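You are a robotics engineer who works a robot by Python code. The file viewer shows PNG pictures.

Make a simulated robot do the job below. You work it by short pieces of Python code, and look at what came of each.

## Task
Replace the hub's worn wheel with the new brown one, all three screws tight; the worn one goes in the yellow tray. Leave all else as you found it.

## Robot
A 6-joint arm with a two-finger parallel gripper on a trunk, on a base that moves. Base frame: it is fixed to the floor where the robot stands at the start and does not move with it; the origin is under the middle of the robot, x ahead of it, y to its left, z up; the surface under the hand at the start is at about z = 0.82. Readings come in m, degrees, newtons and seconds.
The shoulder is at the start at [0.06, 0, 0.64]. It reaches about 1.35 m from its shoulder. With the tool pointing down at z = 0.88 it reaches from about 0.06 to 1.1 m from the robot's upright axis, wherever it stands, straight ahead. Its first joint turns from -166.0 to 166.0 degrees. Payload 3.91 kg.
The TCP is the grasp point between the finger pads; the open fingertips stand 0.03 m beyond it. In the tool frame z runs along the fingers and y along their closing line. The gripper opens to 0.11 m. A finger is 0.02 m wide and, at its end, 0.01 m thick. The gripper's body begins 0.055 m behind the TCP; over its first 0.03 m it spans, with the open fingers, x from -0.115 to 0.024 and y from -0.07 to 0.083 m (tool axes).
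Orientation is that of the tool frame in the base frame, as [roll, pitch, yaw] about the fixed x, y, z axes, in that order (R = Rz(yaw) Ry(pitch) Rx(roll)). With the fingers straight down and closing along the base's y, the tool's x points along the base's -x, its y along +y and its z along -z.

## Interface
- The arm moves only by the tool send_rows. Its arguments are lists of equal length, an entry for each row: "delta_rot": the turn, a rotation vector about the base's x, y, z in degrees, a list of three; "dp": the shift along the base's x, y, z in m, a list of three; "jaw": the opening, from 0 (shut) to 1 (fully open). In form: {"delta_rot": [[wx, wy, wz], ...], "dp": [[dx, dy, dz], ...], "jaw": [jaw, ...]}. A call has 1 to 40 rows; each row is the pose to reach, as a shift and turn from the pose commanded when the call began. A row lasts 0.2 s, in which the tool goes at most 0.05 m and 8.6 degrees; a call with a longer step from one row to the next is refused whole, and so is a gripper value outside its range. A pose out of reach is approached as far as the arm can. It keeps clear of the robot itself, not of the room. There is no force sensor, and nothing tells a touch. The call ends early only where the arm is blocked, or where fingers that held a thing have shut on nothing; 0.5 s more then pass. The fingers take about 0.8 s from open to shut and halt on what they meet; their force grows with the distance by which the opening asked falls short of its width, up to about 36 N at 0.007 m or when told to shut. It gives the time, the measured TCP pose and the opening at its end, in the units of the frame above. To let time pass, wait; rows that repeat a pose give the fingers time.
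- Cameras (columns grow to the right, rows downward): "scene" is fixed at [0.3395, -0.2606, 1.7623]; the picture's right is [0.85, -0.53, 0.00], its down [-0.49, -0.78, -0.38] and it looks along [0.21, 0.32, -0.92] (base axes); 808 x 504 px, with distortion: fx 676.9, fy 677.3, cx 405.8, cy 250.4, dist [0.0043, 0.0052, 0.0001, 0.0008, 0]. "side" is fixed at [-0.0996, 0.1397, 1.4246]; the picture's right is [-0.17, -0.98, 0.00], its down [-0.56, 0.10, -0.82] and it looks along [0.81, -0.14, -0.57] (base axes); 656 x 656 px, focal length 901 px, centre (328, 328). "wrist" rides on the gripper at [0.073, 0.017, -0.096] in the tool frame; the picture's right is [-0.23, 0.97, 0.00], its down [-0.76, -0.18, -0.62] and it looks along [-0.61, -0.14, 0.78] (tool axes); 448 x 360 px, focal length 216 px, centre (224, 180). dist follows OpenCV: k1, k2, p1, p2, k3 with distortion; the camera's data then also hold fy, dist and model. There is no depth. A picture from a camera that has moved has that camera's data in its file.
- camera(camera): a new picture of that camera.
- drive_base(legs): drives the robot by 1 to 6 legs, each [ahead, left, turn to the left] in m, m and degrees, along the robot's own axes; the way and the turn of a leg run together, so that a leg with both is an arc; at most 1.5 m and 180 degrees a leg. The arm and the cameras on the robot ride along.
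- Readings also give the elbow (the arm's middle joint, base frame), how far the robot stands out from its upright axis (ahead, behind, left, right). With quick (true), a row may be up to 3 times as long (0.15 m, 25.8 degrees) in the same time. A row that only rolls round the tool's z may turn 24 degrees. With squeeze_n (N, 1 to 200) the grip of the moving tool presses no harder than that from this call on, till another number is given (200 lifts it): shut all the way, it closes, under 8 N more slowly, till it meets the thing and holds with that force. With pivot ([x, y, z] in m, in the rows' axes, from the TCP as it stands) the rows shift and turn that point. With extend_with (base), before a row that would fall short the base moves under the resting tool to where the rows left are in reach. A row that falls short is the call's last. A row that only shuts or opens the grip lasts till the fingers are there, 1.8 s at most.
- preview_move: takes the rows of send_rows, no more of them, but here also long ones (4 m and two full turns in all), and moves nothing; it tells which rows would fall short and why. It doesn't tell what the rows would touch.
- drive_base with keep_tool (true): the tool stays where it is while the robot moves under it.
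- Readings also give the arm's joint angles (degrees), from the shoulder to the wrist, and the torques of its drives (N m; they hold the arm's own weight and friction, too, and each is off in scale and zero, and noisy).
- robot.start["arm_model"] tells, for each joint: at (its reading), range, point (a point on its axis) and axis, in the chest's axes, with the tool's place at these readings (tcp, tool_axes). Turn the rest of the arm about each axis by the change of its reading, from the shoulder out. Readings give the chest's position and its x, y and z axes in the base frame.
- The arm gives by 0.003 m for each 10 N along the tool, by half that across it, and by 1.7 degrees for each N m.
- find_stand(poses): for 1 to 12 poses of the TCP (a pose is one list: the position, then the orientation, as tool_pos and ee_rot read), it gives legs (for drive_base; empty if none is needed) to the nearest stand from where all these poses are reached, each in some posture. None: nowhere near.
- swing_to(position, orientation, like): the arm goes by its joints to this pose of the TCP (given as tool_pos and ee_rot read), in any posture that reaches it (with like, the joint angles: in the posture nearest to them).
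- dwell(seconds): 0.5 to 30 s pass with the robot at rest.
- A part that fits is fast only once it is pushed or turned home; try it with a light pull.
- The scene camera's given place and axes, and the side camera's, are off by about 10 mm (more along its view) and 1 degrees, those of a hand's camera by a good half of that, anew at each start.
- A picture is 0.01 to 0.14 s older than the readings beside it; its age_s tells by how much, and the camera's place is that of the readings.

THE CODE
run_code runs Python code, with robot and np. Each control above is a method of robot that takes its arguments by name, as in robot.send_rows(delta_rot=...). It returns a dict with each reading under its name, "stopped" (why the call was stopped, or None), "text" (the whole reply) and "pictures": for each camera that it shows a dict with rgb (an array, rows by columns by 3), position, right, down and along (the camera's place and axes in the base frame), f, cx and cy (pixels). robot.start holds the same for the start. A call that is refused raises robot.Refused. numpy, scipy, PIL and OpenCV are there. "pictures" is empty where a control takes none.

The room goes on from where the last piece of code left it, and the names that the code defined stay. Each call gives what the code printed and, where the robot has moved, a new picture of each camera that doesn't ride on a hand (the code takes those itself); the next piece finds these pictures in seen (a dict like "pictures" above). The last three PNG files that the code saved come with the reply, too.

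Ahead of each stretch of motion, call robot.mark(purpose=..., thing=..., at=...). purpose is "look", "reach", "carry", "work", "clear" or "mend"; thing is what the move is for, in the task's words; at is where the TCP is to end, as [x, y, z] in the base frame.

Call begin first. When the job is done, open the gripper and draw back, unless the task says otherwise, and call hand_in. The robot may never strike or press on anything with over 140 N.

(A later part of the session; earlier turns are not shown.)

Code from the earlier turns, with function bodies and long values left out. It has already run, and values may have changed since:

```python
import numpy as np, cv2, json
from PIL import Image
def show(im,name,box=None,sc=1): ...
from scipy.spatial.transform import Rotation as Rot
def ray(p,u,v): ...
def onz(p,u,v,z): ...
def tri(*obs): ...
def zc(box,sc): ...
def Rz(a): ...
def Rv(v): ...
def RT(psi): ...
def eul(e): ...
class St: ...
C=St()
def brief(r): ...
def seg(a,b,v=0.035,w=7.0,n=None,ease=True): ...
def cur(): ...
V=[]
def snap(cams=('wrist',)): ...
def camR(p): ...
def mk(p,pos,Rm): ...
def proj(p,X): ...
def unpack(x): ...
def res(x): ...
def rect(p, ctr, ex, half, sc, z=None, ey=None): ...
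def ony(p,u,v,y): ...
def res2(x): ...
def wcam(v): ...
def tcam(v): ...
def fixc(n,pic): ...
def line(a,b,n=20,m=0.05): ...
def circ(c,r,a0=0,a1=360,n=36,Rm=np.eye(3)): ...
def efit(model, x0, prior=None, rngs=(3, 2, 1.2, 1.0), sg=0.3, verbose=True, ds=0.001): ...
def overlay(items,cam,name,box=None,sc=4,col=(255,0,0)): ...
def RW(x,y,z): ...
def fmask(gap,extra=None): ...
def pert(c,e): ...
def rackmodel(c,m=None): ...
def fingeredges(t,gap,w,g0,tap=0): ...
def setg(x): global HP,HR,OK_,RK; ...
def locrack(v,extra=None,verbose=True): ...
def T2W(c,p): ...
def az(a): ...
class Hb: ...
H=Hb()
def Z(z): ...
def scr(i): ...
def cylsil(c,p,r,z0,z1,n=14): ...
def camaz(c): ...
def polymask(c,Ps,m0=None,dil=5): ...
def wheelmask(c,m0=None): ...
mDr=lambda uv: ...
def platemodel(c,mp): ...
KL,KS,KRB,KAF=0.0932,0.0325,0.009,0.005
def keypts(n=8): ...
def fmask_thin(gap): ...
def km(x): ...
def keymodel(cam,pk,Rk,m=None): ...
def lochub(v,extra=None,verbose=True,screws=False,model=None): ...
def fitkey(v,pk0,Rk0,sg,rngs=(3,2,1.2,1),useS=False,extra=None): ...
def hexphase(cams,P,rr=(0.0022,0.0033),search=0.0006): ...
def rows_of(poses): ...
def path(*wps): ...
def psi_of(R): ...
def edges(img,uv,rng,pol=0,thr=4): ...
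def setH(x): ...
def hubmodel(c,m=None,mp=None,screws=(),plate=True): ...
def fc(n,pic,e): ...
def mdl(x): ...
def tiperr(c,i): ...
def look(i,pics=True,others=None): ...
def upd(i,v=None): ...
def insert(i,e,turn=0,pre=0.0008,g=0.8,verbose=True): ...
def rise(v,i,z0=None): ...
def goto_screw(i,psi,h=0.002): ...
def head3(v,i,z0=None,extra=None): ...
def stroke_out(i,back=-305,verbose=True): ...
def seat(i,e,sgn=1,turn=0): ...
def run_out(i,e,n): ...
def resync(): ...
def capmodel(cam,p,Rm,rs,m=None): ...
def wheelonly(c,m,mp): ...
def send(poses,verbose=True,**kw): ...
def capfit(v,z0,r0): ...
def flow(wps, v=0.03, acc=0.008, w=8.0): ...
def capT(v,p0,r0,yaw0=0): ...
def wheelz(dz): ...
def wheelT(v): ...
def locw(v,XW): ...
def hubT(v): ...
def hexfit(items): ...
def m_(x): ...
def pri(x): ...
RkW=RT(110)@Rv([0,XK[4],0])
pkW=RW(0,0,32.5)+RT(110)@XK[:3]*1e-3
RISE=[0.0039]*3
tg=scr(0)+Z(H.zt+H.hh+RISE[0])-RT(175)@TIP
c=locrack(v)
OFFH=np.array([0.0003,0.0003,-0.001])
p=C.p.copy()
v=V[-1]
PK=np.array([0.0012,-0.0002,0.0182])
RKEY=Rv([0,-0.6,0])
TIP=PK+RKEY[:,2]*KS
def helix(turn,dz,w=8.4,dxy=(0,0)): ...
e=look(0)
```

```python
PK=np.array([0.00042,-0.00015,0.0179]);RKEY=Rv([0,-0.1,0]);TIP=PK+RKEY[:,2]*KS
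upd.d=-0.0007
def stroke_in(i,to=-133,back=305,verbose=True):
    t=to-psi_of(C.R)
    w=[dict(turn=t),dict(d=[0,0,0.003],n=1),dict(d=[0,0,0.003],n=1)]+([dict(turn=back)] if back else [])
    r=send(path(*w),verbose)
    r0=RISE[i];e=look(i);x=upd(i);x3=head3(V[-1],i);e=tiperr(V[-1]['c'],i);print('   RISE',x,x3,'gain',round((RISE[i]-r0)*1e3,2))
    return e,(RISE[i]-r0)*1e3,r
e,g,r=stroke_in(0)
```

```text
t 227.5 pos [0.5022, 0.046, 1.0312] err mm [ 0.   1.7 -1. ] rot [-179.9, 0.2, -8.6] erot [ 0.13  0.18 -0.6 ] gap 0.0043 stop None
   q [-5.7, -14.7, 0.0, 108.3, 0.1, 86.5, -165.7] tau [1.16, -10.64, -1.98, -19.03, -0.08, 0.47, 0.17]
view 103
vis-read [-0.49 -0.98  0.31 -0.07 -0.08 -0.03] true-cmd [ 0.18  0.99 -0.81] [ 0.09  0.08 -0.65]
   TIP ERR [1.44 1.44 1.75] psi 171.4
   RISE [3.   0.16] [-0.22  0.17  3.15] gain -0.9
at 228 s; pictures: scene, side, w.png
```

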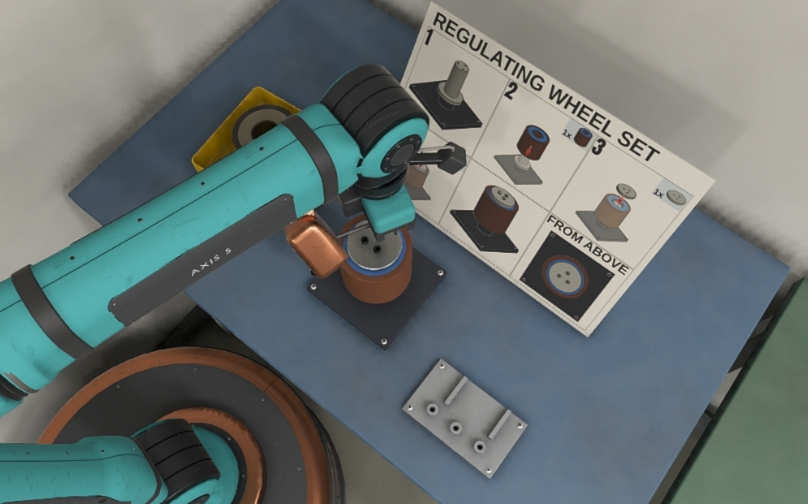

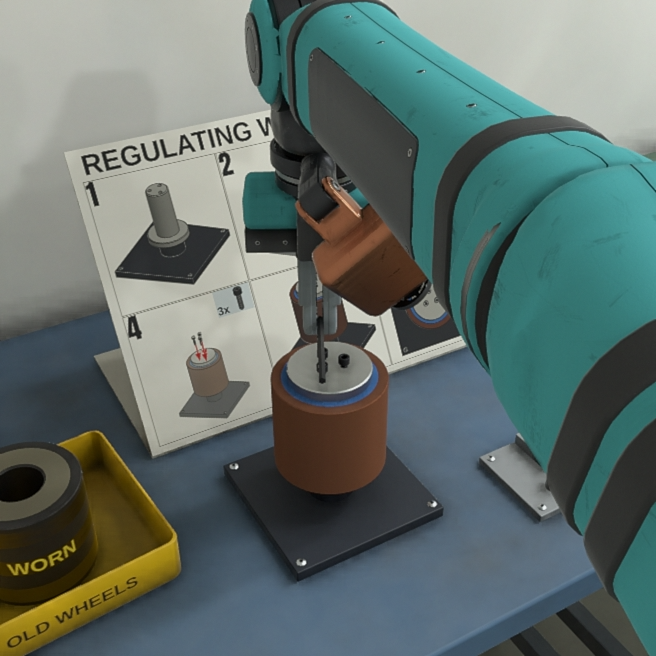

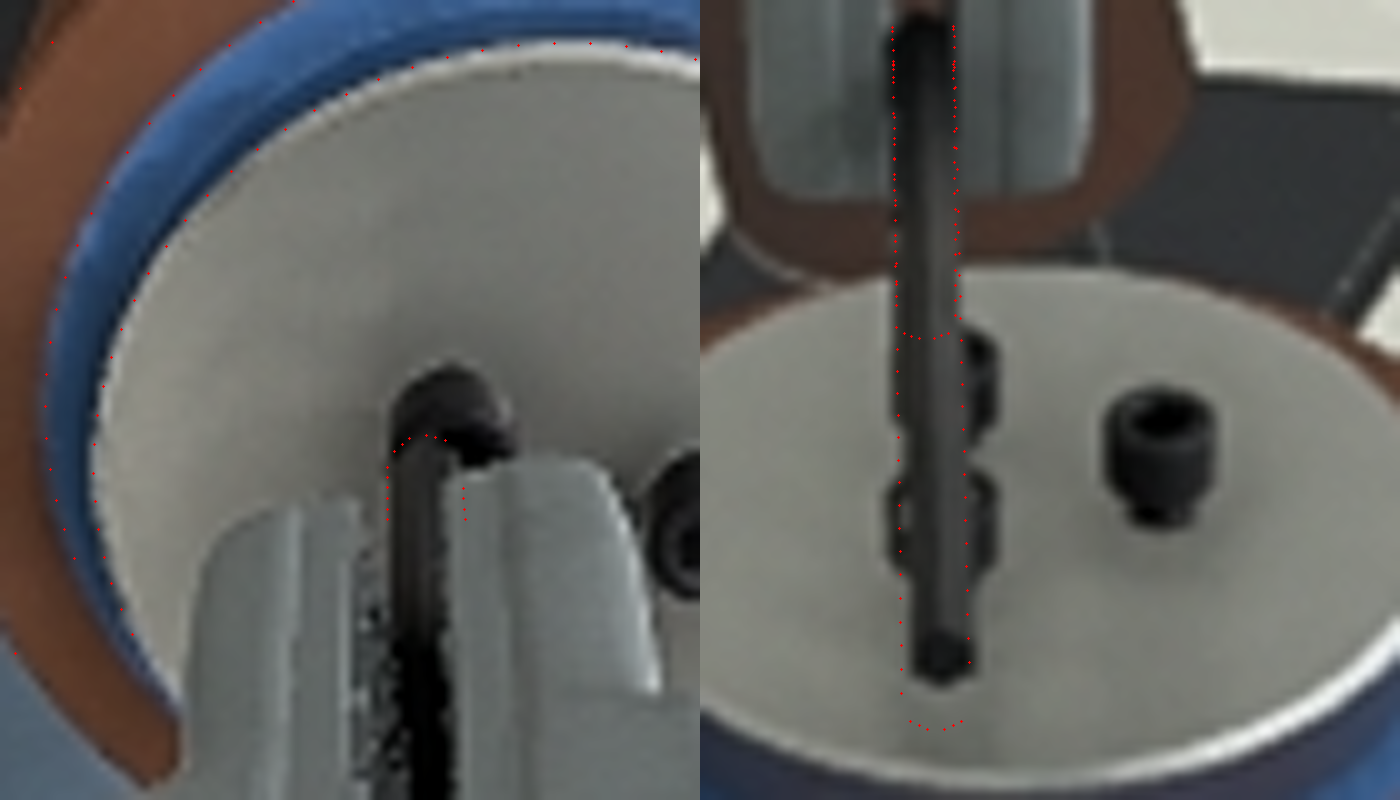

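```python
def trackkey(v=None,g=0.8):
    global PK,RKEY,TIP
    v=v or V[-1];pk,Rk=fitkey(v,PK,RKEY,[.3,.03,.2,.1,1.5,.2],rngs=(4,2,1))
    b0=Rot.from_matrix(RKEY).as_rotvec(degrees=True)[1];b=Rot.from_matrix(Rk).as_rotvec(degrees=True)[1]
    PK=PK+g*(pk-PK)*[1,0,1];RKEY=Rv([0,b0+g*(b-b0),0]);TIP=PK+RKEY[:,2]*KS;print('   TIP',(TIP*1e3).round(2))
trackkey(g=1)
for k in(53,55): fitkey(V[k],np.array([-.0003,-.0002,.018]),np.eye(3),[.3,.03,.2,.1,1.5,.2],rngs=(4,2,1))
RISE[0]=0.0031;e=tiperr(V[-1]['c'],0);print(e)
OFFS=np.array([-0.0005,0.0008,0])
def stroke_in(i,to=-133,back=305,verbose=True):
    t=to-psi_of(C.R);p=np.r_[(scr(i)-OFFS)[:2],C.p[2]-0.0002]
    r=send(path(dict(p=p,turn=-8,n=1),dict(turn=t+8)),verbose)
    r0=RISE[i];e=look(i,False);x=upd(i);print('   RISE',x,'gain',round((RISE[i]-r0)*1e3,2));trackkey(g=0.6)
    w=[dict(d=[0,0,0.003],n=1),dict(d=[0,0,0.0035],n=1)]+([dict(turn=back)] if back else [])
    r=send(path(*w),verbose);e=look(i)
    return e,(RISE[i]-r0)*1e3,r
e=seat(0,e,-1)
if e[2]<-2.2: e,g,r=stroke_in(0)
```

```text
n 56 med px 0.227
corner [ 0.86 -0.15 17.9 ] rot [-0.02 -2.31 -0.26] tip [-0.45 -0.13 50.37] sd [0.18 0.03 0.2  0.1  0.17 0.07]
   TIP [-0.45 -0.15 50.37]
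n 66 med px 0.212
corner [-0.31 -0.2  18.35] rot [ 0.02  0.45 -0.06] tip [-0.05 -0.22 50.85] sd [0.11 0.03 0.16 0.1  0.16 0.14]
n 64 med px 0.133
corner [-0.29 -0.2  18.1 ] rot [ 0.01  0.6  -0.29] tip [ 0.05 -0.21 50.6 ] sd [0.11 0.03 0.18 0.1  0.15 0.05]
[0.6371 1.5637 2.5803]
t 228.4 pos [0.502, 0.0435, 1.0249] err mm [ 0.3  0.5 -0.9] rot [179.9, 0.4, -8.1] erot [-0.04  0.41 -0.1 ] gap 0.0043 stop None
   q [-5.6, -14.7, 0.0, 108.8, 0.0, 86.2, -166.4] tau [-0.19, -7.66, -1.93, -17.24, 0.07, 0.04, 0.17]
view 104
vis-read [-0.09 -0.1   0.72 -0.03 -0.06  0.02] true-cmd [0.26 0.71 0.49] [-0.04  0.33 -0.04]
   TIP ERR [-0.02 -0.08 -2.5 ] psi 172.0
t 231.7 pos [0.5012, 0.0433, 1.0253] err mm [-0.5  0.1 -0.3] rot [-179.6, 0.3, 46.9] erot [ 0.05  0.5  -0.1 ] gap 0.0043 stop None
   q [-5.5, -14.7, 0.0, 108.9, 0.1, 86.2, 138.8] tau [1.27, -7.85, -2.05, -18.14, -0.32, -0.64, 0.12]
view 105
vis-read [ 0.92  0.31 -0.16 -0.13 -0.07 -0.02] true-cmd [ 0.24  0.74 -0.06] [-0.04  0.47 -0.21]
   TIP ERR [-0.09 -0.33 -3.25] psi -133.2
   RISE [2.2  0.07] gain -0.9
n 63 med px 0.233
corner [ 0.72 -0.15 17.99] rot [ 0.02 -1.44 -0.17] tip [-0.09 -0.16 50.48] sd [0.16 0.03 0.15 0.1  0.2  0.18]
   TIP [-0.24 -0.15 50.43]
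t 235.2 pos [0.502, 0.0426, 1.0308] err mm [ 0.3 -0.6 -1.3] rot [180.0, 0.2, -8.5] erot [ 0.03  0.2  -0.5 ] gap 0.0043 stop None
   q [-5.5, -14.8, 0.0, 108.3, 0.2, 86.6, -166.0] tau [0.54, -10.58, -2.09, -19.51, -0.2, 0.52, 0.2]
view 106
vis-read [ 0.25  0.1   0.34 -0.   -0.08 -0.1 ] true-cmd [-0.13  0.68 -0.12] [ 0.16  0.11 -0.58]
   TIP ERR [0.06 0.21 4.02] psi 171.4
at 235 s; pictures: scene, side, w.png
```

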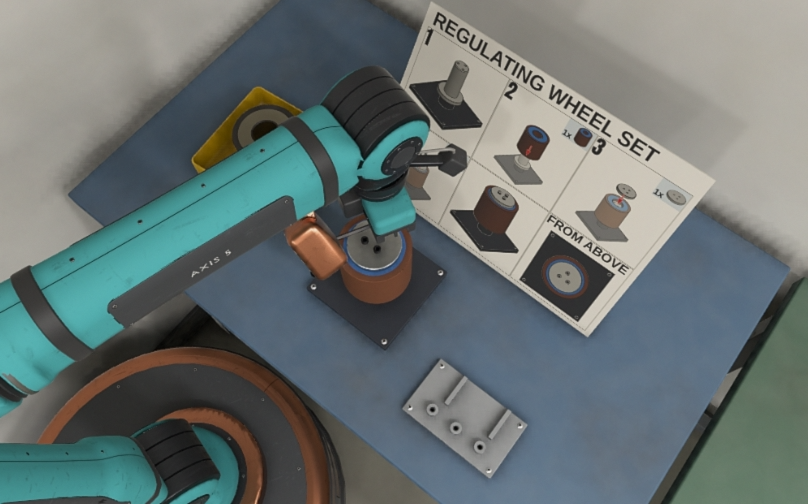

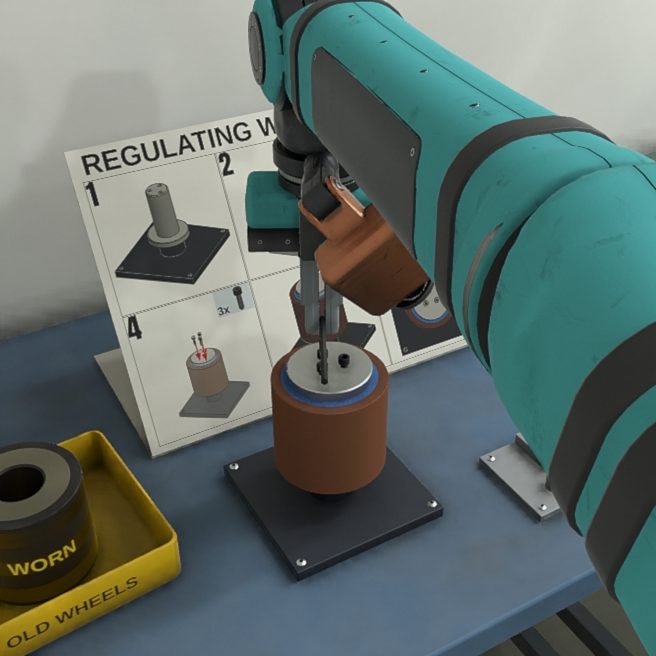

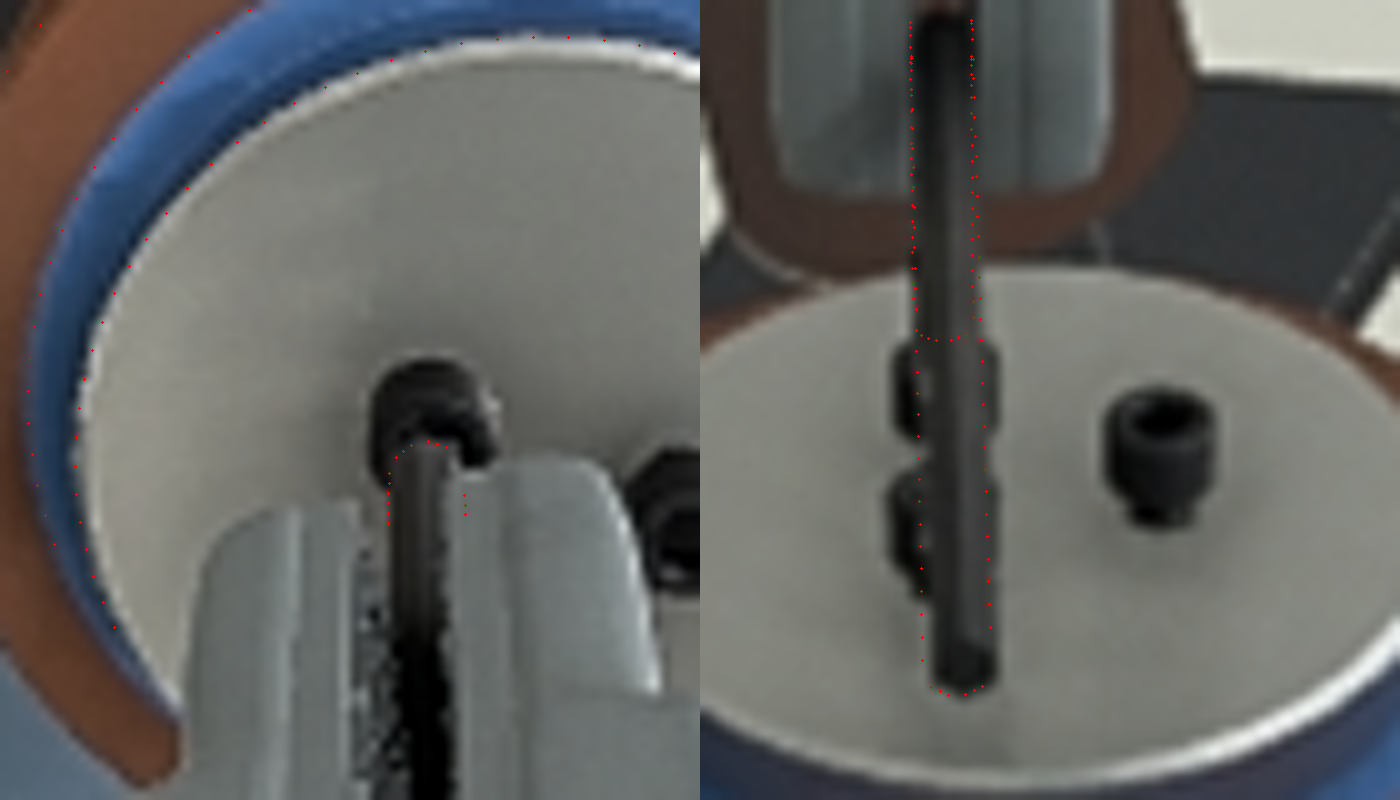

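```python
OFFS=np.array([-0.0001,0.0008,0])
def seat(i,e,sgn=-1,turn=0):
    e=insert(i,e,turn,pre=0.0005)
    if e[2]>-1.8:
        r=send(path(dict(d=np.r_[-e[:2]*1e-3,0.0002],turn=5*sgn,n=1),dict(turn=8*sgn,n=1)));e=look(i)
    return e
def stroke_in(i,to=-133,back=305,verbose=True,up=0.006):
    t=to-psi_of(C.R);p=np.r_[(scr(i)-OFFS)[:2],C.p[2]-0.0002]
    r=send(path(dict(p=p,turn=-8,n=1),dict(turn=t+8)),verbose)
    r0=RISE[i];e=look(i,False);x=upd(i);print('   RISE',x,'gain',round((RISE[i]-r0)*1e3,2));trackkey(g=0.6)
    w=[dict(d=[0,0,0.003],n=1),dict(d=[0,0,up-0.003],n=1)]+([dict(turn=back)] if back else [])
    r=send(path(*w),verbose);e=look(i)
    return e,(RISE[i]-r0)*1e3,r
def run_in(i,e,last_up=0.0095):
    while RISE[i]>0.00105:
        e=seat(i,e)
        if e[2]>-1.8: print('NOT SEATED');return e,False
        e,g,r=stroke_in(i,up=last_up if RISE[i]<0.00185 else 0.006)
        if g>-0.55 or r['stopped']: print('CHECK');return e,False
    return e,True
e,ok=run_in(0,e)
```

```text
t 235.9 pos [0.5026, 0.0431, 1.025] err mm [0.9 0.1 0.4] rot [-180.0, 0.4, -8.5] erot [ 0.06  0.4  -0.5 ] gap 0.0043 stop None
   q [-5.6, -14.7, 0.0, 108.9, 0.1, 86.1, -165.9] tau [0.97, -6.46, -2.13, -17.62, -0.22, -0.3, 0.15]
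view 107
vis-read [-0.3  -0.29  0.5  -0.05 -0.04 -0.05] true-cmd [-0.01  0.6   1.07] [ 0.07  0.35 -0.51]
   TIP ERR [-0.08 -0.12 -2.31] psi 171.5
t 239.2 pos [0.5011, 0.0436, 1.024] err mm [-0.2  0.4 -0.4] rot [-179.9, 0.3, 47.1] erot [-0.15  0.28  0.1 ] gap 0.0043 stop None
   q [-5.7, -14.8, 0.0, 109.1, -0.1, 85.9, 138.7] tau [-0.34, -8.63, -2.16, -17.12, 0.17, 0.12, 0.09]
view 108
vis-read [ 0.44  0.26  0.33 -0.18 -0.16  0.03] true-cmd [0.22 1.11 0.56] [-0.24  0.12  0.11]
   TIP ERR [-0.05  0.03 -3.02] psi -132.9
   RISE [1.39 0.11] gain -0.81
n 60 med px 0.219
corner [ 0.65 -0.15 17.97] rot [ 0.02 -1.38 -0.23] tip [-0.13 -0.16 50.47] sd [0.14 0.03 0.16 0.1  0.2  0.17]
   TIP [-0.17 -0.15 50.45]
t 242.6 pos [0.5025, 0.0424, 1.0282] err mm [ 1.2 -0.8 -2.2] rot [-179.8, 0.0, -8.4] erot [ 0.2  -0.03 -0.4 ] gap 0.0043 stop None
   q [-5.5, -14.8, 0.0, 108.6, 0.2, 86.2, -166.0] tau [0.12, -10.48, -2.13, -19.35, -0.18, 0.46, 0.19]
view 109
vis-read [ 0.19  0.1   0.98 -0.04  0.   -0.16] true-cmd [ 0.87  0.31 -1.19] [ 0.21  0.03 -0.59]
   TIP ERR [ 0.79 -0.13  2.03] psi 171.4
t 243.4 pos [0.5022, 0.0441, 1.0255] err mm [1.5 0.8 0.7] rot [-179.9, 0.1, -8.0] erot [ 0.11  0.09 -0.  ] gap 0.0043 stop None
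   q [-5.6, -14.8, 0.0, 109.1, 0.1, 85.8, -166.4] tau [0.01, -9.43, -2.14, -18.1, -0.01, 0.32, 0.17]
view 110
vis-read [-0.45 -0.81 -0.38 -0.04 -0.01 -0.06] true-cmd [ 0.75  0.42 -0.04] [ 0.1   0.11 -0.1 ]
   TIP ERR [-0.03 -0.01 -2.35] psi 171.9
t 246.7 pos [0.5017, 0.0443, 1.0244] err mm [ 0.4  1.1 -0.2] rot [180.0, 0.2, 46.5] erot [-0.15  0.14 -0.5 ] gap 0.0043 stop None
   q [-5.8, -14.9, 0.0, 109.2, -0.2, 85.6, 139.3] tau [0.17, -9.57, -2.01, -19.25, 0.39, 0.24, 0.15]
view 111
vis-read [ 0.07 -0.39 -0.47 -0.19 -0.11  0.06] true-cmd [ 0.13  1.11 -0.71] [-0.3   0.05 -0.48]
   TIP ERR [-0.05  0.02 -3.22] psi -133.5
   RISE [0.63 0.09] gain -0.76
n 62 med px 0.242
corner [ 0.71 -0.15 17.98] rot [ 0.03 -1.65 -0.18] tip [-0.23 -0.17 50.46] sd [0.14 0.03 0.16 0.1  0.19 0.17]
   TIP [-0.21 -0.15 50.46]
t 250.2 pos [0.5012, 0.0443, 1.0321] err mm [-0.1  1.1 -2. ] rot [-179.8, 0.1, -8.4] erot [ 0.21  0.07 -0.4 ] gap 0.0043 stop None
   q [-5.5, -14.8, 0.0, 108.1, 0.3, 86.6, -166.1] tau [0.26, -10.13, -2.08, -19.08, -0.24, 0.51, 0.2]
view 112
vis-read [ 0.81 -0.53  0.29 -0.02 -0.02 -0.09] true-cmd [ 0.98  1.12 -0.39] [ 0.27  0.   -0.43]
   TIP ERR [0.9  0.73 7.35] psi 171.6
at 250 s; pictures: scene, side, w.png
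```

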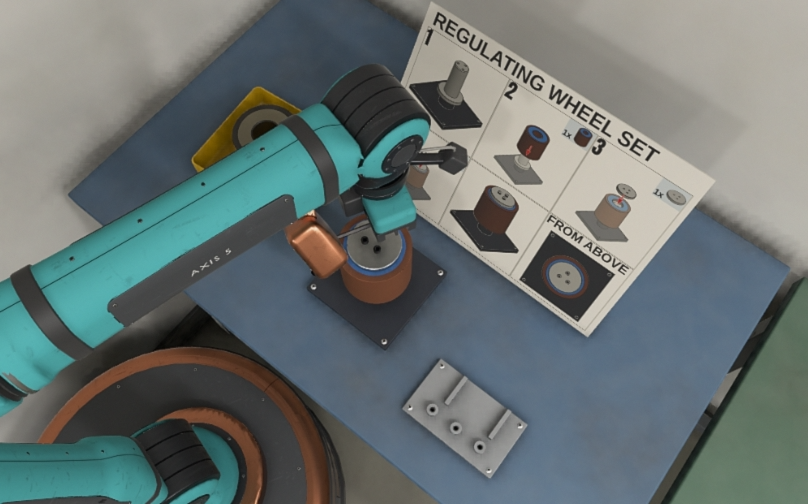

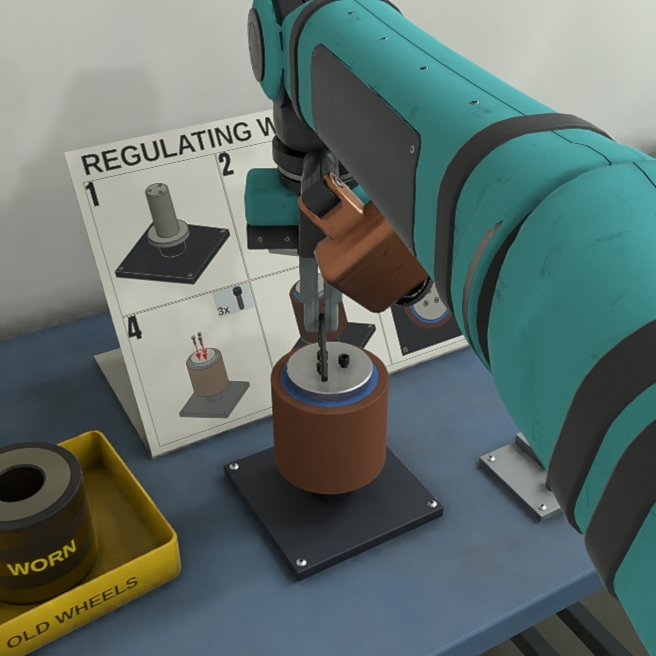

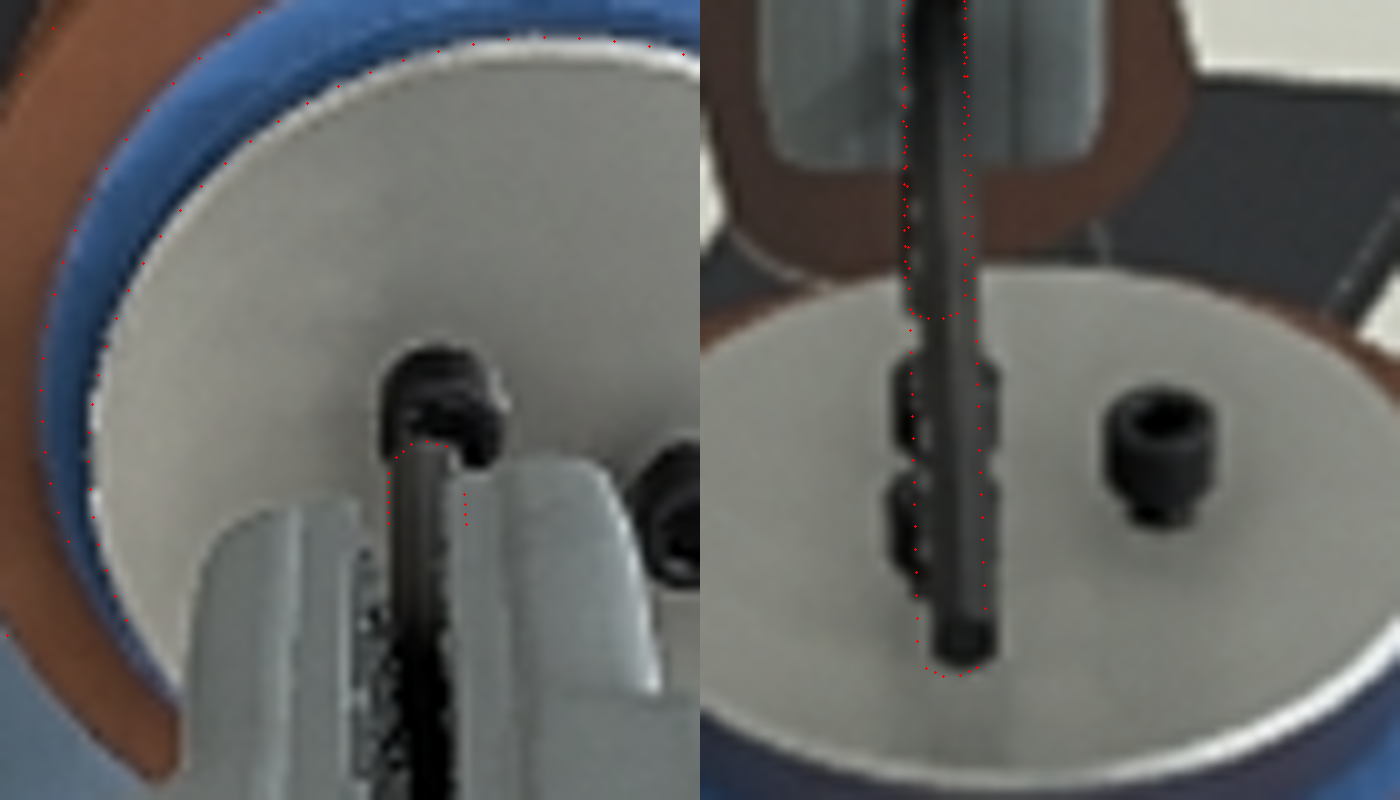

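```python
import inspect
print(RISE, C.p, psi_of(C.R), C.j, TIP)
print(C.last['tool_pos'], C.last['ee_rot'], C.last.keys())
```

```text
[np.float64(0.00063), 0.0039, 0.0039] [0.5013 0.0432 1.0341] 172.0 0.0 [-0.0002 -0.0001  0.0505]
[0.5012, 0.0443, 1.0321] [-179.8, 0.1, -8.4] dict_keys(['stopped', 'text', 'clock', 'tool_pos', 'ee_rot', 'finger_gap', 'joint angles', 'joint torques', 'elbow', "joints allow a turn about the tool's z of", 'robot x, y, heading', 'stands out', 'chest position', 'chest axes', 'pictures'])
at 250 s; pictures: none, as the robot has not moved
```

```python
def goto_screw(i,psi,h=0.002,lean=(0,0)):
    tg=scr(i)+np.r_[lean,0]*1e-3+Z(H.zt+H.hh+RISE[i]+h)-RT(psi)@TIP
    p=tg-np.array([0.0003,0.0008,-0.0005])
    robot.mark(purpose='carry',thing='hex key to the next screw',at=list(tg))
    t=psi-psi_of(C.R);n=max(2,int(np.ceil(abs(t)/8.4)))
    w=[dict(p=np.r_[p[:2],max(C.p[2],p[2])],turn=t,n=n)]
    print('from',C.p,'to',p)
    r=send(path(*w));return look(i)
e=goto_screw(1,174.5,lean=(-0.25,0.05))
print(head3(V[-1],1))
```

```text
from [0.5013 0.0432 1.0341] to [0.4803 0.0466 1.0322]
t 250.9 pos [0.4795, 0.0476, 1.0338] err mm [-0.8  1.  -0.3] rot [-179.7, 0.0, -5.6] erot [ 0.3  -0.03 -0.1 ] gap 0.0043 stop None
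   q [-6.3, -16.8, 0.0, 109.7, 0.2, 87.1, -168.1] tau [0.92, -6.49, -2.35, -19.1, -0.14, 0.45, 0.16]
view 113
vis-read [ 0.39 -0.38  1.3  -0.06 -0.03 -0.08] true-cmd [-0.04  0.92  0.74] [ 0.26 -0.06 -0.17]
   TIP ERR [-0.54  0.4   5.21] psi 174.3
[-0.15  0.13  4.07]
at 251 s; pictures: scene, side, w.png
```

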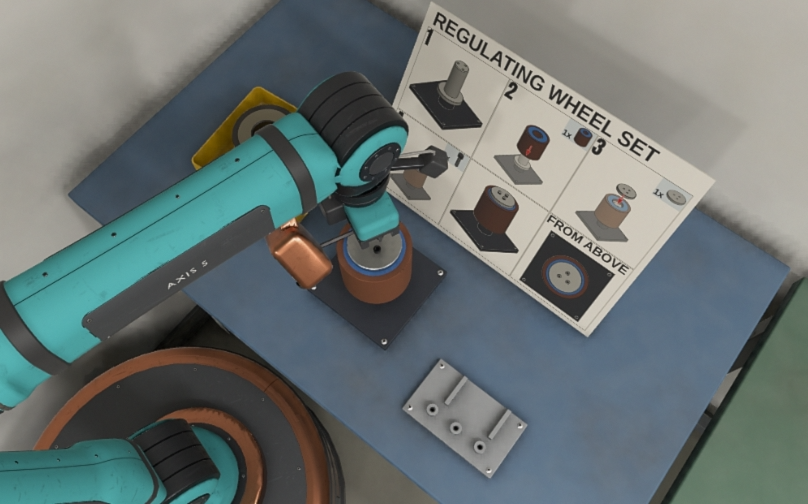

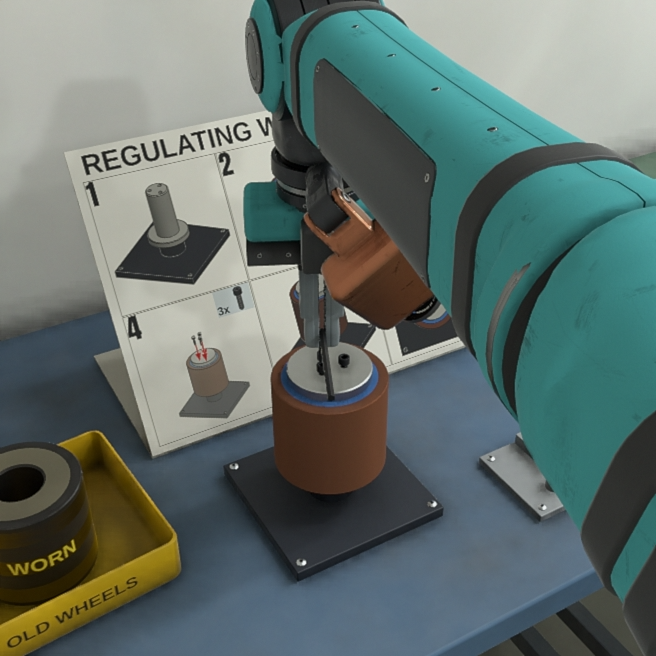

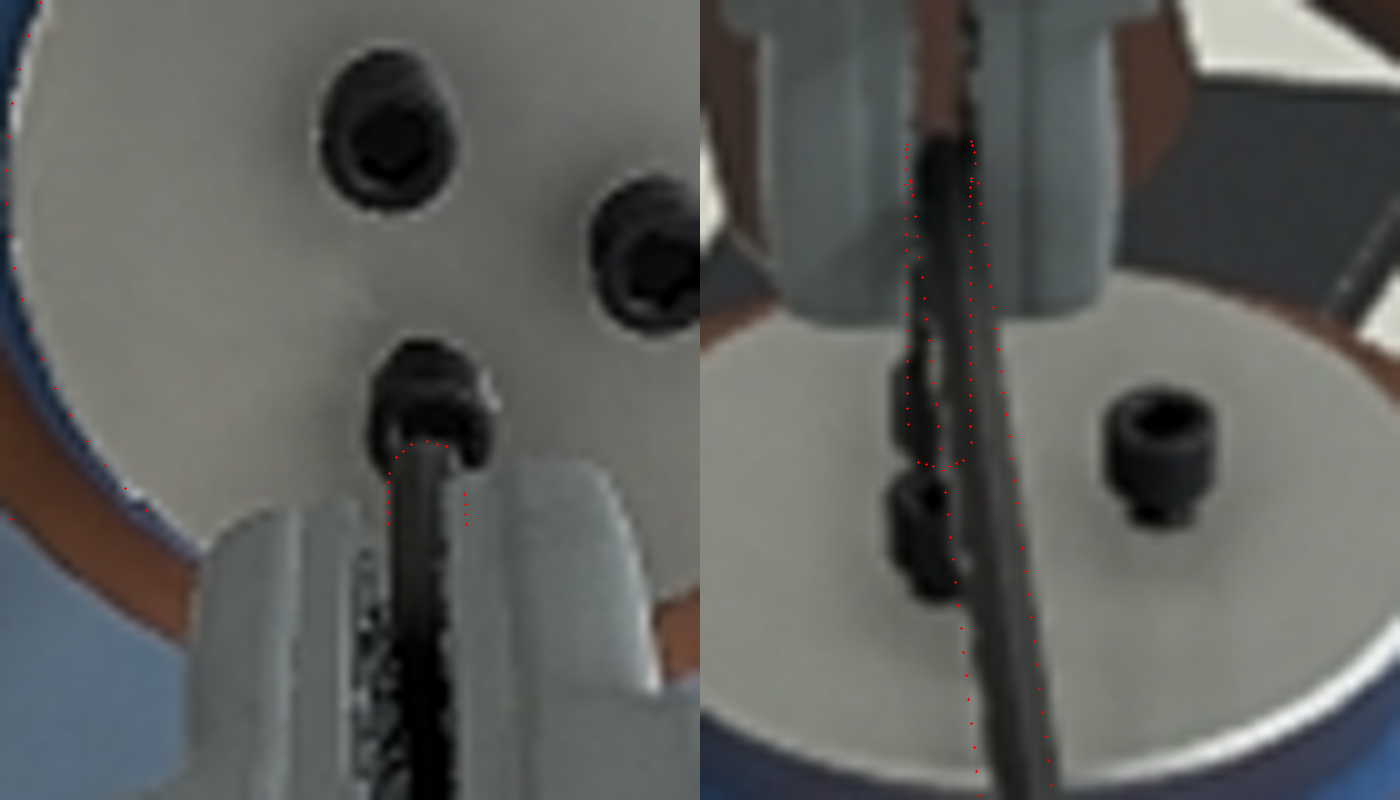

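```python
robot.mark(purpose='work',thing='second screw: seat the hex key and run it in',at=list(scr(1)+Z(H.zt+H.hh+0.0505)))
e=seat(1,e-np.array([-0.2,0.1,0]))
```

```text
t 251.8 pos [0.4817, 0.0459, 1.0263] err mm [ 1.1 -0.5  0.9] rot [-179.6, 0.0, -5.7] erot [ 0.4  -0.04 -0.2 ] gap 0.0043 stop None
   q [-6.2, -16.9, 0.0, 110.4, 0.3, 86.3, -168.2] tau [0.94, -5.14, -2.0, -14.71, -0.44, 0.87, 0.15]
view 114
vis-read [-0.72  0.3   0.69  0.02  0.02 -0.01] true-cmd [0.17 0.66 2.02] [ 0.36 -0.03 -0.21]
   TIP ERR [-0.08 -0.01 -2.22] psi 174.3
at 252 s; pictures: scene, side, w.png
```

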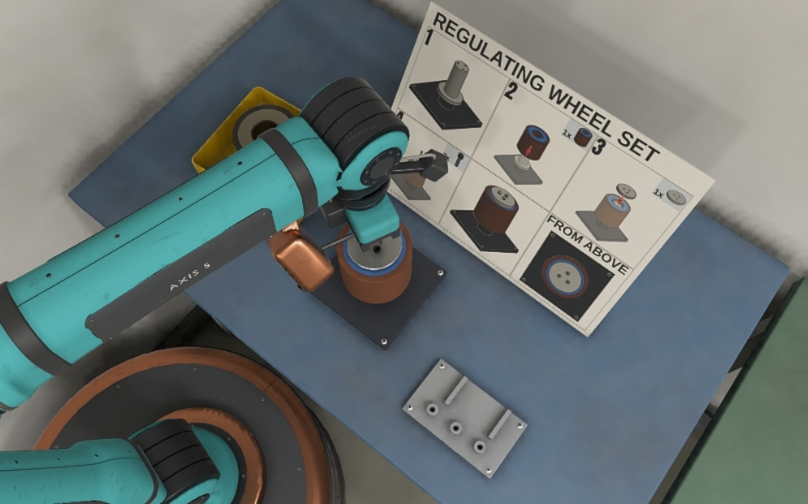

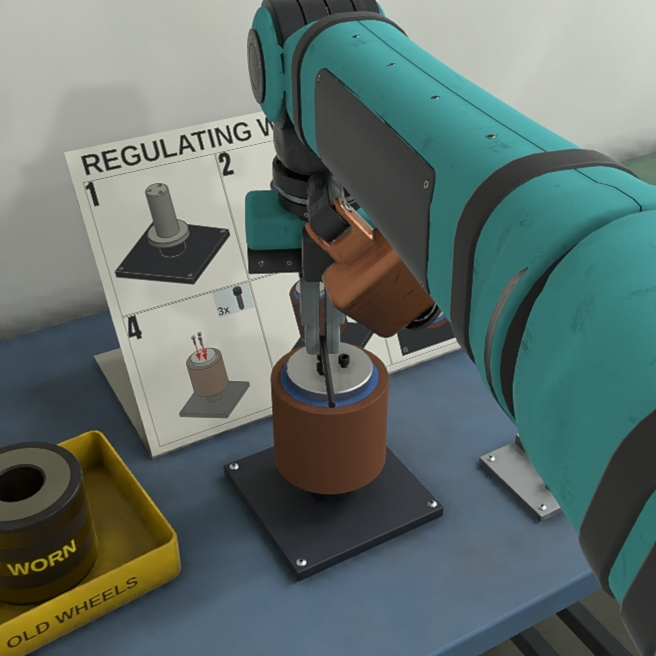

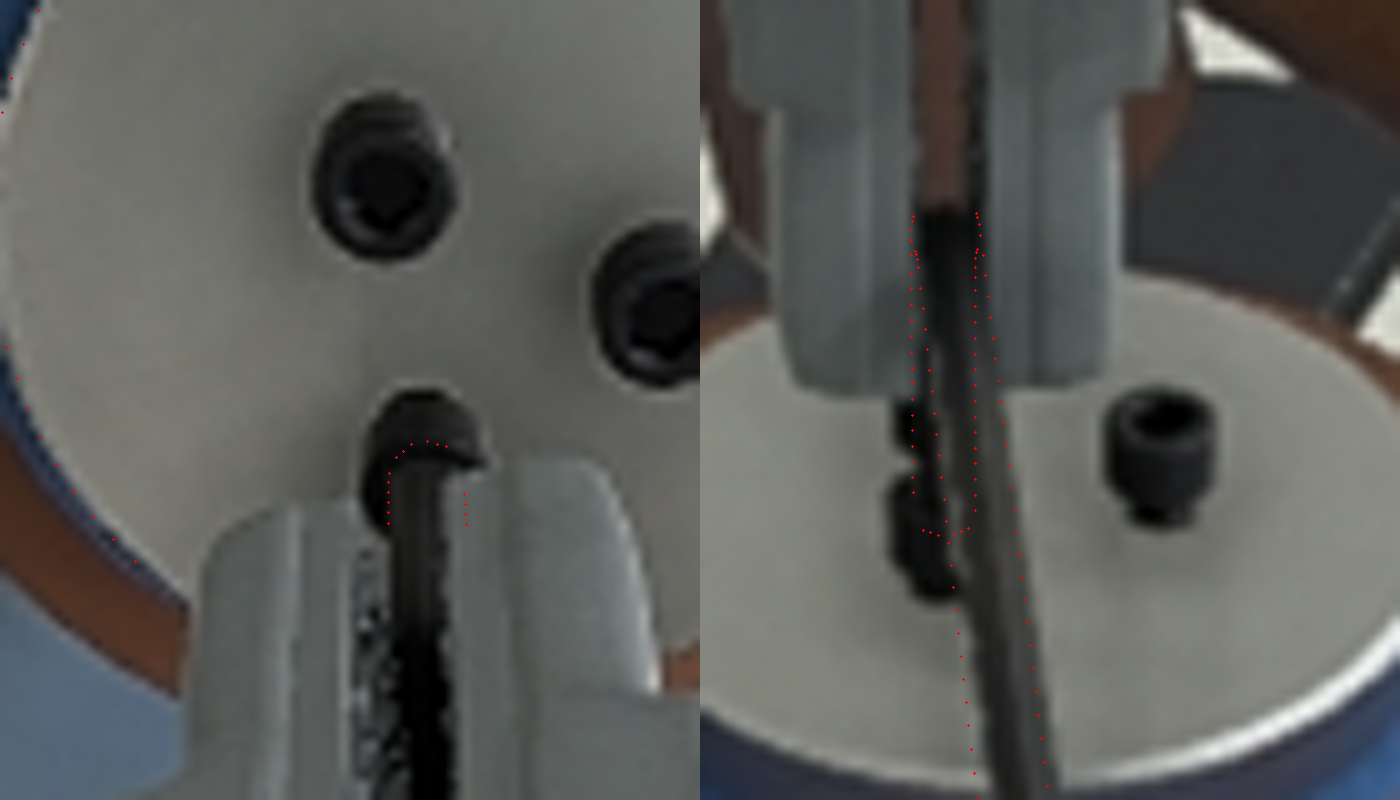

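```python
r=send(helix(-120,-0.0008))
e=look(1,False);print(rise(V[-1],1,z0=0.0036))
if not r['stopped'] and e[2]<-1.8:
    e,g,r=stroke_in(1)
```

```text
t 255.2 pos [0.4812, 0.0459, 1.0259] err mm [ 1.  -0.6  1.3] rot [-180.0, 0.4, -125.6] erot [ 0.33 -0.23 -0.1 ] gap 0.0043 stop None
   q [-6.2, -17.0, 0.0, 110.6, 0.3, 86.1, -48.2] tau [0.69, -5.24, -2.01, -14.02, -0.38, 0.56, 0.09]
view 115
vis-read [-0.94  1.5   0.05 -0.06 -0.15  0.06] true-cmd [-0.51  0.61  2.06] [ 0.25 -0.43 -0.01]
   TIP ERR [-0.41 -0.16 -2.97] psi 54.5
[3.48 0.1 ]
t 257.4 pos [0.4807, 0.0471, 1.0268] err mm [-0.1  0.3  2.4] rot [-179.9, 0.3, 47.0] erot [-0.15  0.28 -0.  ] gap 0.0043 stop None
   q [-6.4, -16.7, 0.0, 110.4, -0.1, 86.4, 139.6] tau [0.26, -4.05, -1.92, -14.45, -0.16, -0.16, 0.11]
view 116
vis-read [ 0.82  0.27 -0.96 -0.01 -0.03 -0.02] true-cmd [0.44 0.93 2.09] [-0.19  0.23 -0.08]
   TIP ERR [ 0.09 -0.09 -3.15] psi -133.1
   RISE [2.97 0.03] gain -0.93
n 59 med px 0.142
corner [ 0.66 -0.15 18.11] rot [ 0.02 -1.53 -0.25] tip [-0.21 -0.16 50.6 ] sd [0.14 0.03 0.15 0.1  0.19 0.17]
   TIP [-0.21 -0.15 50.54]
t 261.1 pos [0.4804, 0.0471, 1.0303] err mm [-0.4  0.3 -0.1] rot [-179.8, 0.1, -8.1] erot [ 0.21  0.07 -0.1 ] gap 0.0043 stop None
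   q [-6.3, -16.8, 0.0, 110.1, 0.2, 86.7, -165.6] tau [1.24, -8.42, -2.14, -19.37, -0.14, 0.42, 0.21]
view 117
vis-read [ 0.14  0.19  0.28  0.02 -0.01 -0.03] true-cmd [0.06 1.1  0.05] [ 0.23  0.04 -0.13]
   TIP ERR [-0.07  0.68  1.66] psi 171.9
at 261 s; pictures: scene, side, w.png
```

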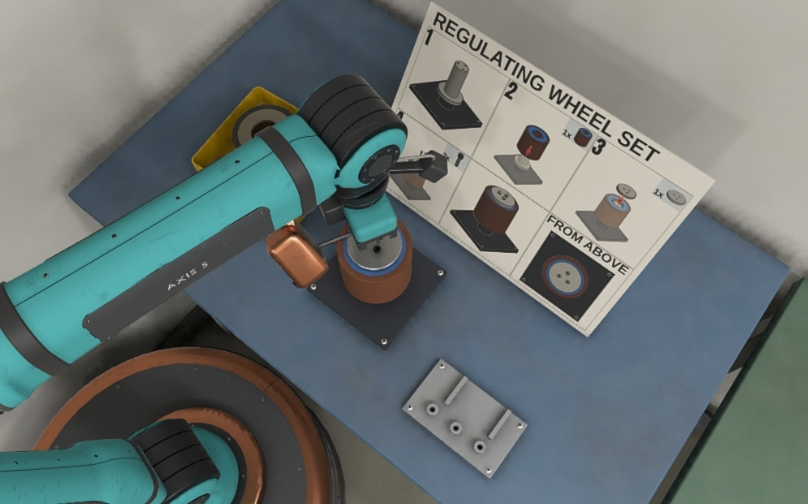

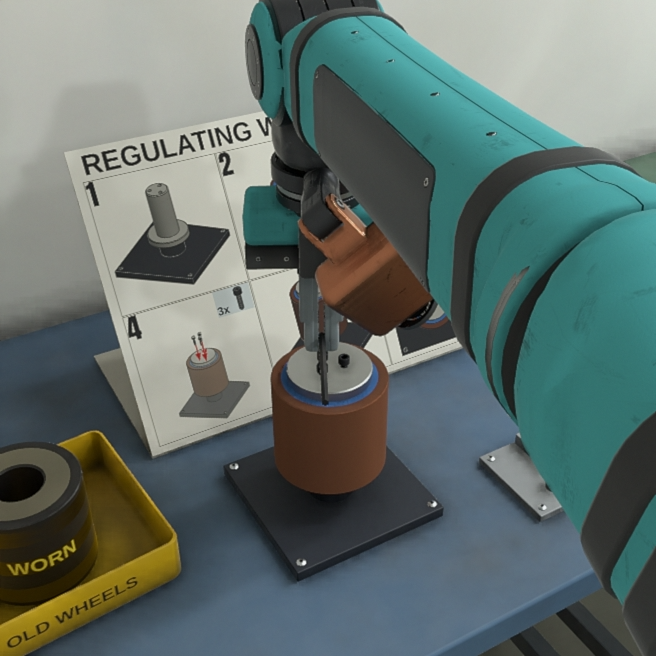

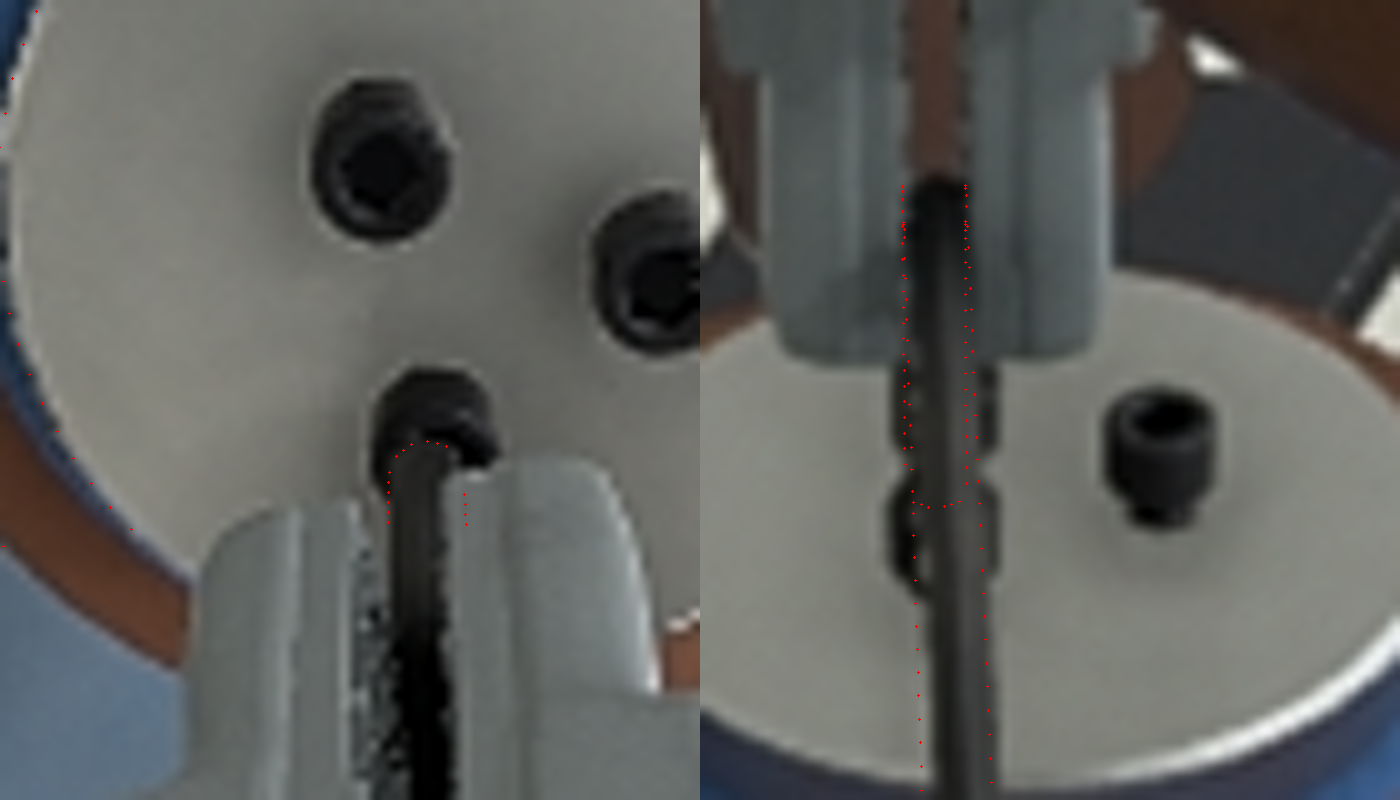

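```python
e,ok=run_in(1,e);print(ok,RISE)
```

```text
t 262.0 pos [0.48, 0.0476, 1.0252] err mm [-0.9  1.4 -0.1] rot [-179.7, 0.2, -8.1] erot [ 0.33  0.16 -0.1 ] gap 0.0043 stop None
   q [-6.1, -16.7, 0.0, 110.4, 0.4, 86.4, -165.8] tau [1.91, -5.58, -2.12, -17.1, -0.61, -0.16, 0.15]
view 118
vis-read [ 0.84 -1.18  0.72 -0.02  0.02 -0.05] true-cmd [0.13 0.7  1.3 ] [ 0.39  0.22 -0.15]
   TIP ERR [-0.1  -0.12 -2.25] psi 171.8
t 265.2 pos [0.4803, 0.0467, 1.0253] err mm [-0.5 -0.1  0.2] rot [-179.7, 0.3, 46.8] erot [-0.01  0.42 -0.2 ] gap 0.0043 stop None
   q [-6.3, -16.6, 0.0, 110.4, 0.1, 86.5, 139.6] tau [0.49, -5.3, -2.12, -18.49, -0.44, -0.71, 0.11]
view 119
vis-read [ 1.14  0.11  0.22 -0.1  -0.07  0.01] true-cmd [0.55 0.85 0.55] [-0.05  0.39 -0.2 ]
   TIP ERR [ 0.05 -0.04 -3.2 ] psi -133.2
   RISE [2.18 0.04] gain -0.79
n 61 med px 0.131
corner [ 0.48 -0.15 18.12] rot [ 0.02 -1.55 -0.17] tip [-0.4  -0.16 50.61] sd [0.15 0.03 0.14 0.1  0.19 0.18]
   TIP [-0.32 -0.15 50.58]
t 268.7 pos [0.481, 0.0474, 1.0291] err mm [ 0.2  0.6 -2. ] rot [-179.8, 0.2, -8.4] erot [ 0.23  0.17 -0.4 ] gap 0.0043 stop None
   q [-6.3, -16.8, 0.0, 110.0, 0.1, 86.8, -165.3] tau [0.48, -8.53, -2.03, -19.52, -0.2, 0.54, 0.23]
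view 120
vis-read [ 0.01 -0.12  0.65  0.01  0.   -0.05] true-cmd [ 0.38  0.74 -0.57] [ 0.17  0.15 -0.44]
   TIP ERR [0.05 0.29 2.43] psi 171.6
t 269.4 pos [0.4803, 0.0474, 1.0247] err mm [-0.5  0.9 -0.4] rot [179.9, 0.2, -8.0] erot [-0.07  0.21  0.  ] gap 0.0043 stop None
   q [-6.4, -16.8, 0.0, 110.6, 0.0, 86.3, -165.6] tau [-0.08, -5.97, -1.81, -17.31, 0.03, 0.28, 0.15]
view 121
vis-read [ 0.41 -0.2   0.6  -0.   -0.07 -0.04] true-cmd [0.11 0.87 0.43] [-0.02  0.18  0.01]
   TIP ERR [-0.28  0.01 -2.5 ] psi 172.0
t 272.7 pos [0.4802, 0.0473, 1.0245] err mm [-0.6  0.5 -0.4] rot [-179.9, 0.5, 47.1] erot [-0.3   0.41  0.1 ] gap 0.0043 stop None
   q [-6.5, -16.7, 0.0, 110.5, -0.2, 86.5, 139.6] tau [0.5, -8.4, -2.07, -19.39, 0.02, 0.01, 0.09]
view 122
vis-read [ 0.67  0.1   0.04 -0.07  0.02 -0.07] true-cmd [ 0.54  1.09 -0.16] [-0.31  0.47 -0.02]
   TIP ERR [-0.1  -0.11 -3.29] psi -133.0
   RISE [1.38 0.03] gain -0.8
n 61 med px 0.129
corner [ 0.34 -0.15 18.22] rot [ 0.02 -1.47 -0.15] tip [-0.5  -0.16 50.71] sd [0.15 0.03 0.14 0.1  0.18 0.17]
   TIP [-0.43 -0.15 50.66]
t 276.1 pos [0.4802, 0.0469, 1.0282] err mm [-0.6  0.1 -2.7] rot [-179.8, 0.2, -8.2] erot [ 0.23  0.17 -0.2 ] gap 0.0043 stop None
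   q [-6.3, -16.8, 0.0, 110.1, 0.3, 86.7, -165.4] tau [1.06, -8.01, -2.19, -19.59, -0.12, 0.58, 0.14]
view 123
vis-read [ 0.32  0.43  1.22  0.03 -0.02 -0.1 ] true-cmd [ 0.11  0.78 -0.96] [ 0.27  0.12 -0.37]
   TIP ERR [-0.29  0.43  2.64] psi 171.6
t 277.0 pos [0.4812, 0.0454, 1.024] err mm [ 0.2 -1.  -0.8] rot [-179.7, 0.3, -8.5] erot [ 0.34  0.25 -0.5 ] gap 0.0043 stop None
   q [-6.1, -16.8, 0.0, 110.6, 0.4, 86.2, -165.4] tau [0.76, -6.52, -1.99, -16.83, -0.5, 0.41, 0.14]
view 124
vis-read [-0.77  0.63  0.86 -0.   -0.04 -0.04] true-cmd [-0.1   0.52 -0.05] [ 0.36  0.19 -0.48]
   TIP ERR [-0.33 -0.09 -2.59] psi 171.5
t 280.3 pos [0.4813, 0.0462, 1.0222] err mm [ 0.5 -0.6 -2.4] rot [-179.8, 0.2, 46.4] erot [-0.01  0.28 -0.6 ] gap 0.0043 stop None
   q [-6.4, -16.7, 0.0, 110.7, -0.1, 86.3, 140.0] tau [0.93, -6.65, -1.91, -19.79, -0.12, -0.41, 0.1]
view 125
vis-read [ 0.27 -0.16  1.31 -0.17 -0.    0.  ] true-cmd [ 0.45  0.94 -0.57] [-0.16  0.27 -0.57]
   TIP ERR [-0.09 -0.21 -3.32] psi -133.6
   RISE [0.5  0.07] gain -0.88
n 61 med px 0.13
corner [ 0.59 -0.15 18.15] rot [ 0.02 -1.68 -0.04] tip [-0.37 -0.17 50.64] sd [0.13 0.03 0.14 0.1  0.18 0.15]
   TIP [-0.39 -0.15 50.65]
t 283.8 pos [0.4823, 0.0462, 1.0332] err mm [ 1.5 -0.6 -0.9] rot [-179.9, 0.4, -8.4] erot [ 0.16  0.38 -0.4 ] gap 0.0043 stop None
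   q [-6.4, -16.6, 0.0, 109.6, 0.2, 87.2, -165.3] tau [0.45, -8.52, -1.94, -19.28, -0.23, 0.55, 0.23]
view 126
vis-read [ 0.06  0.3   0.07  0.01 -0.04  0.02] true-cmd [ 1.32  1.25 -0.51] [ 0.22  0.29 -0.39]
   TIP ERR [0.8  0.85 7.14] psi 171.6
True [np.float64(0.00063), np.float64(0.0005), 0.0039]
at 284 s; pictures: scene, side, w.png
```

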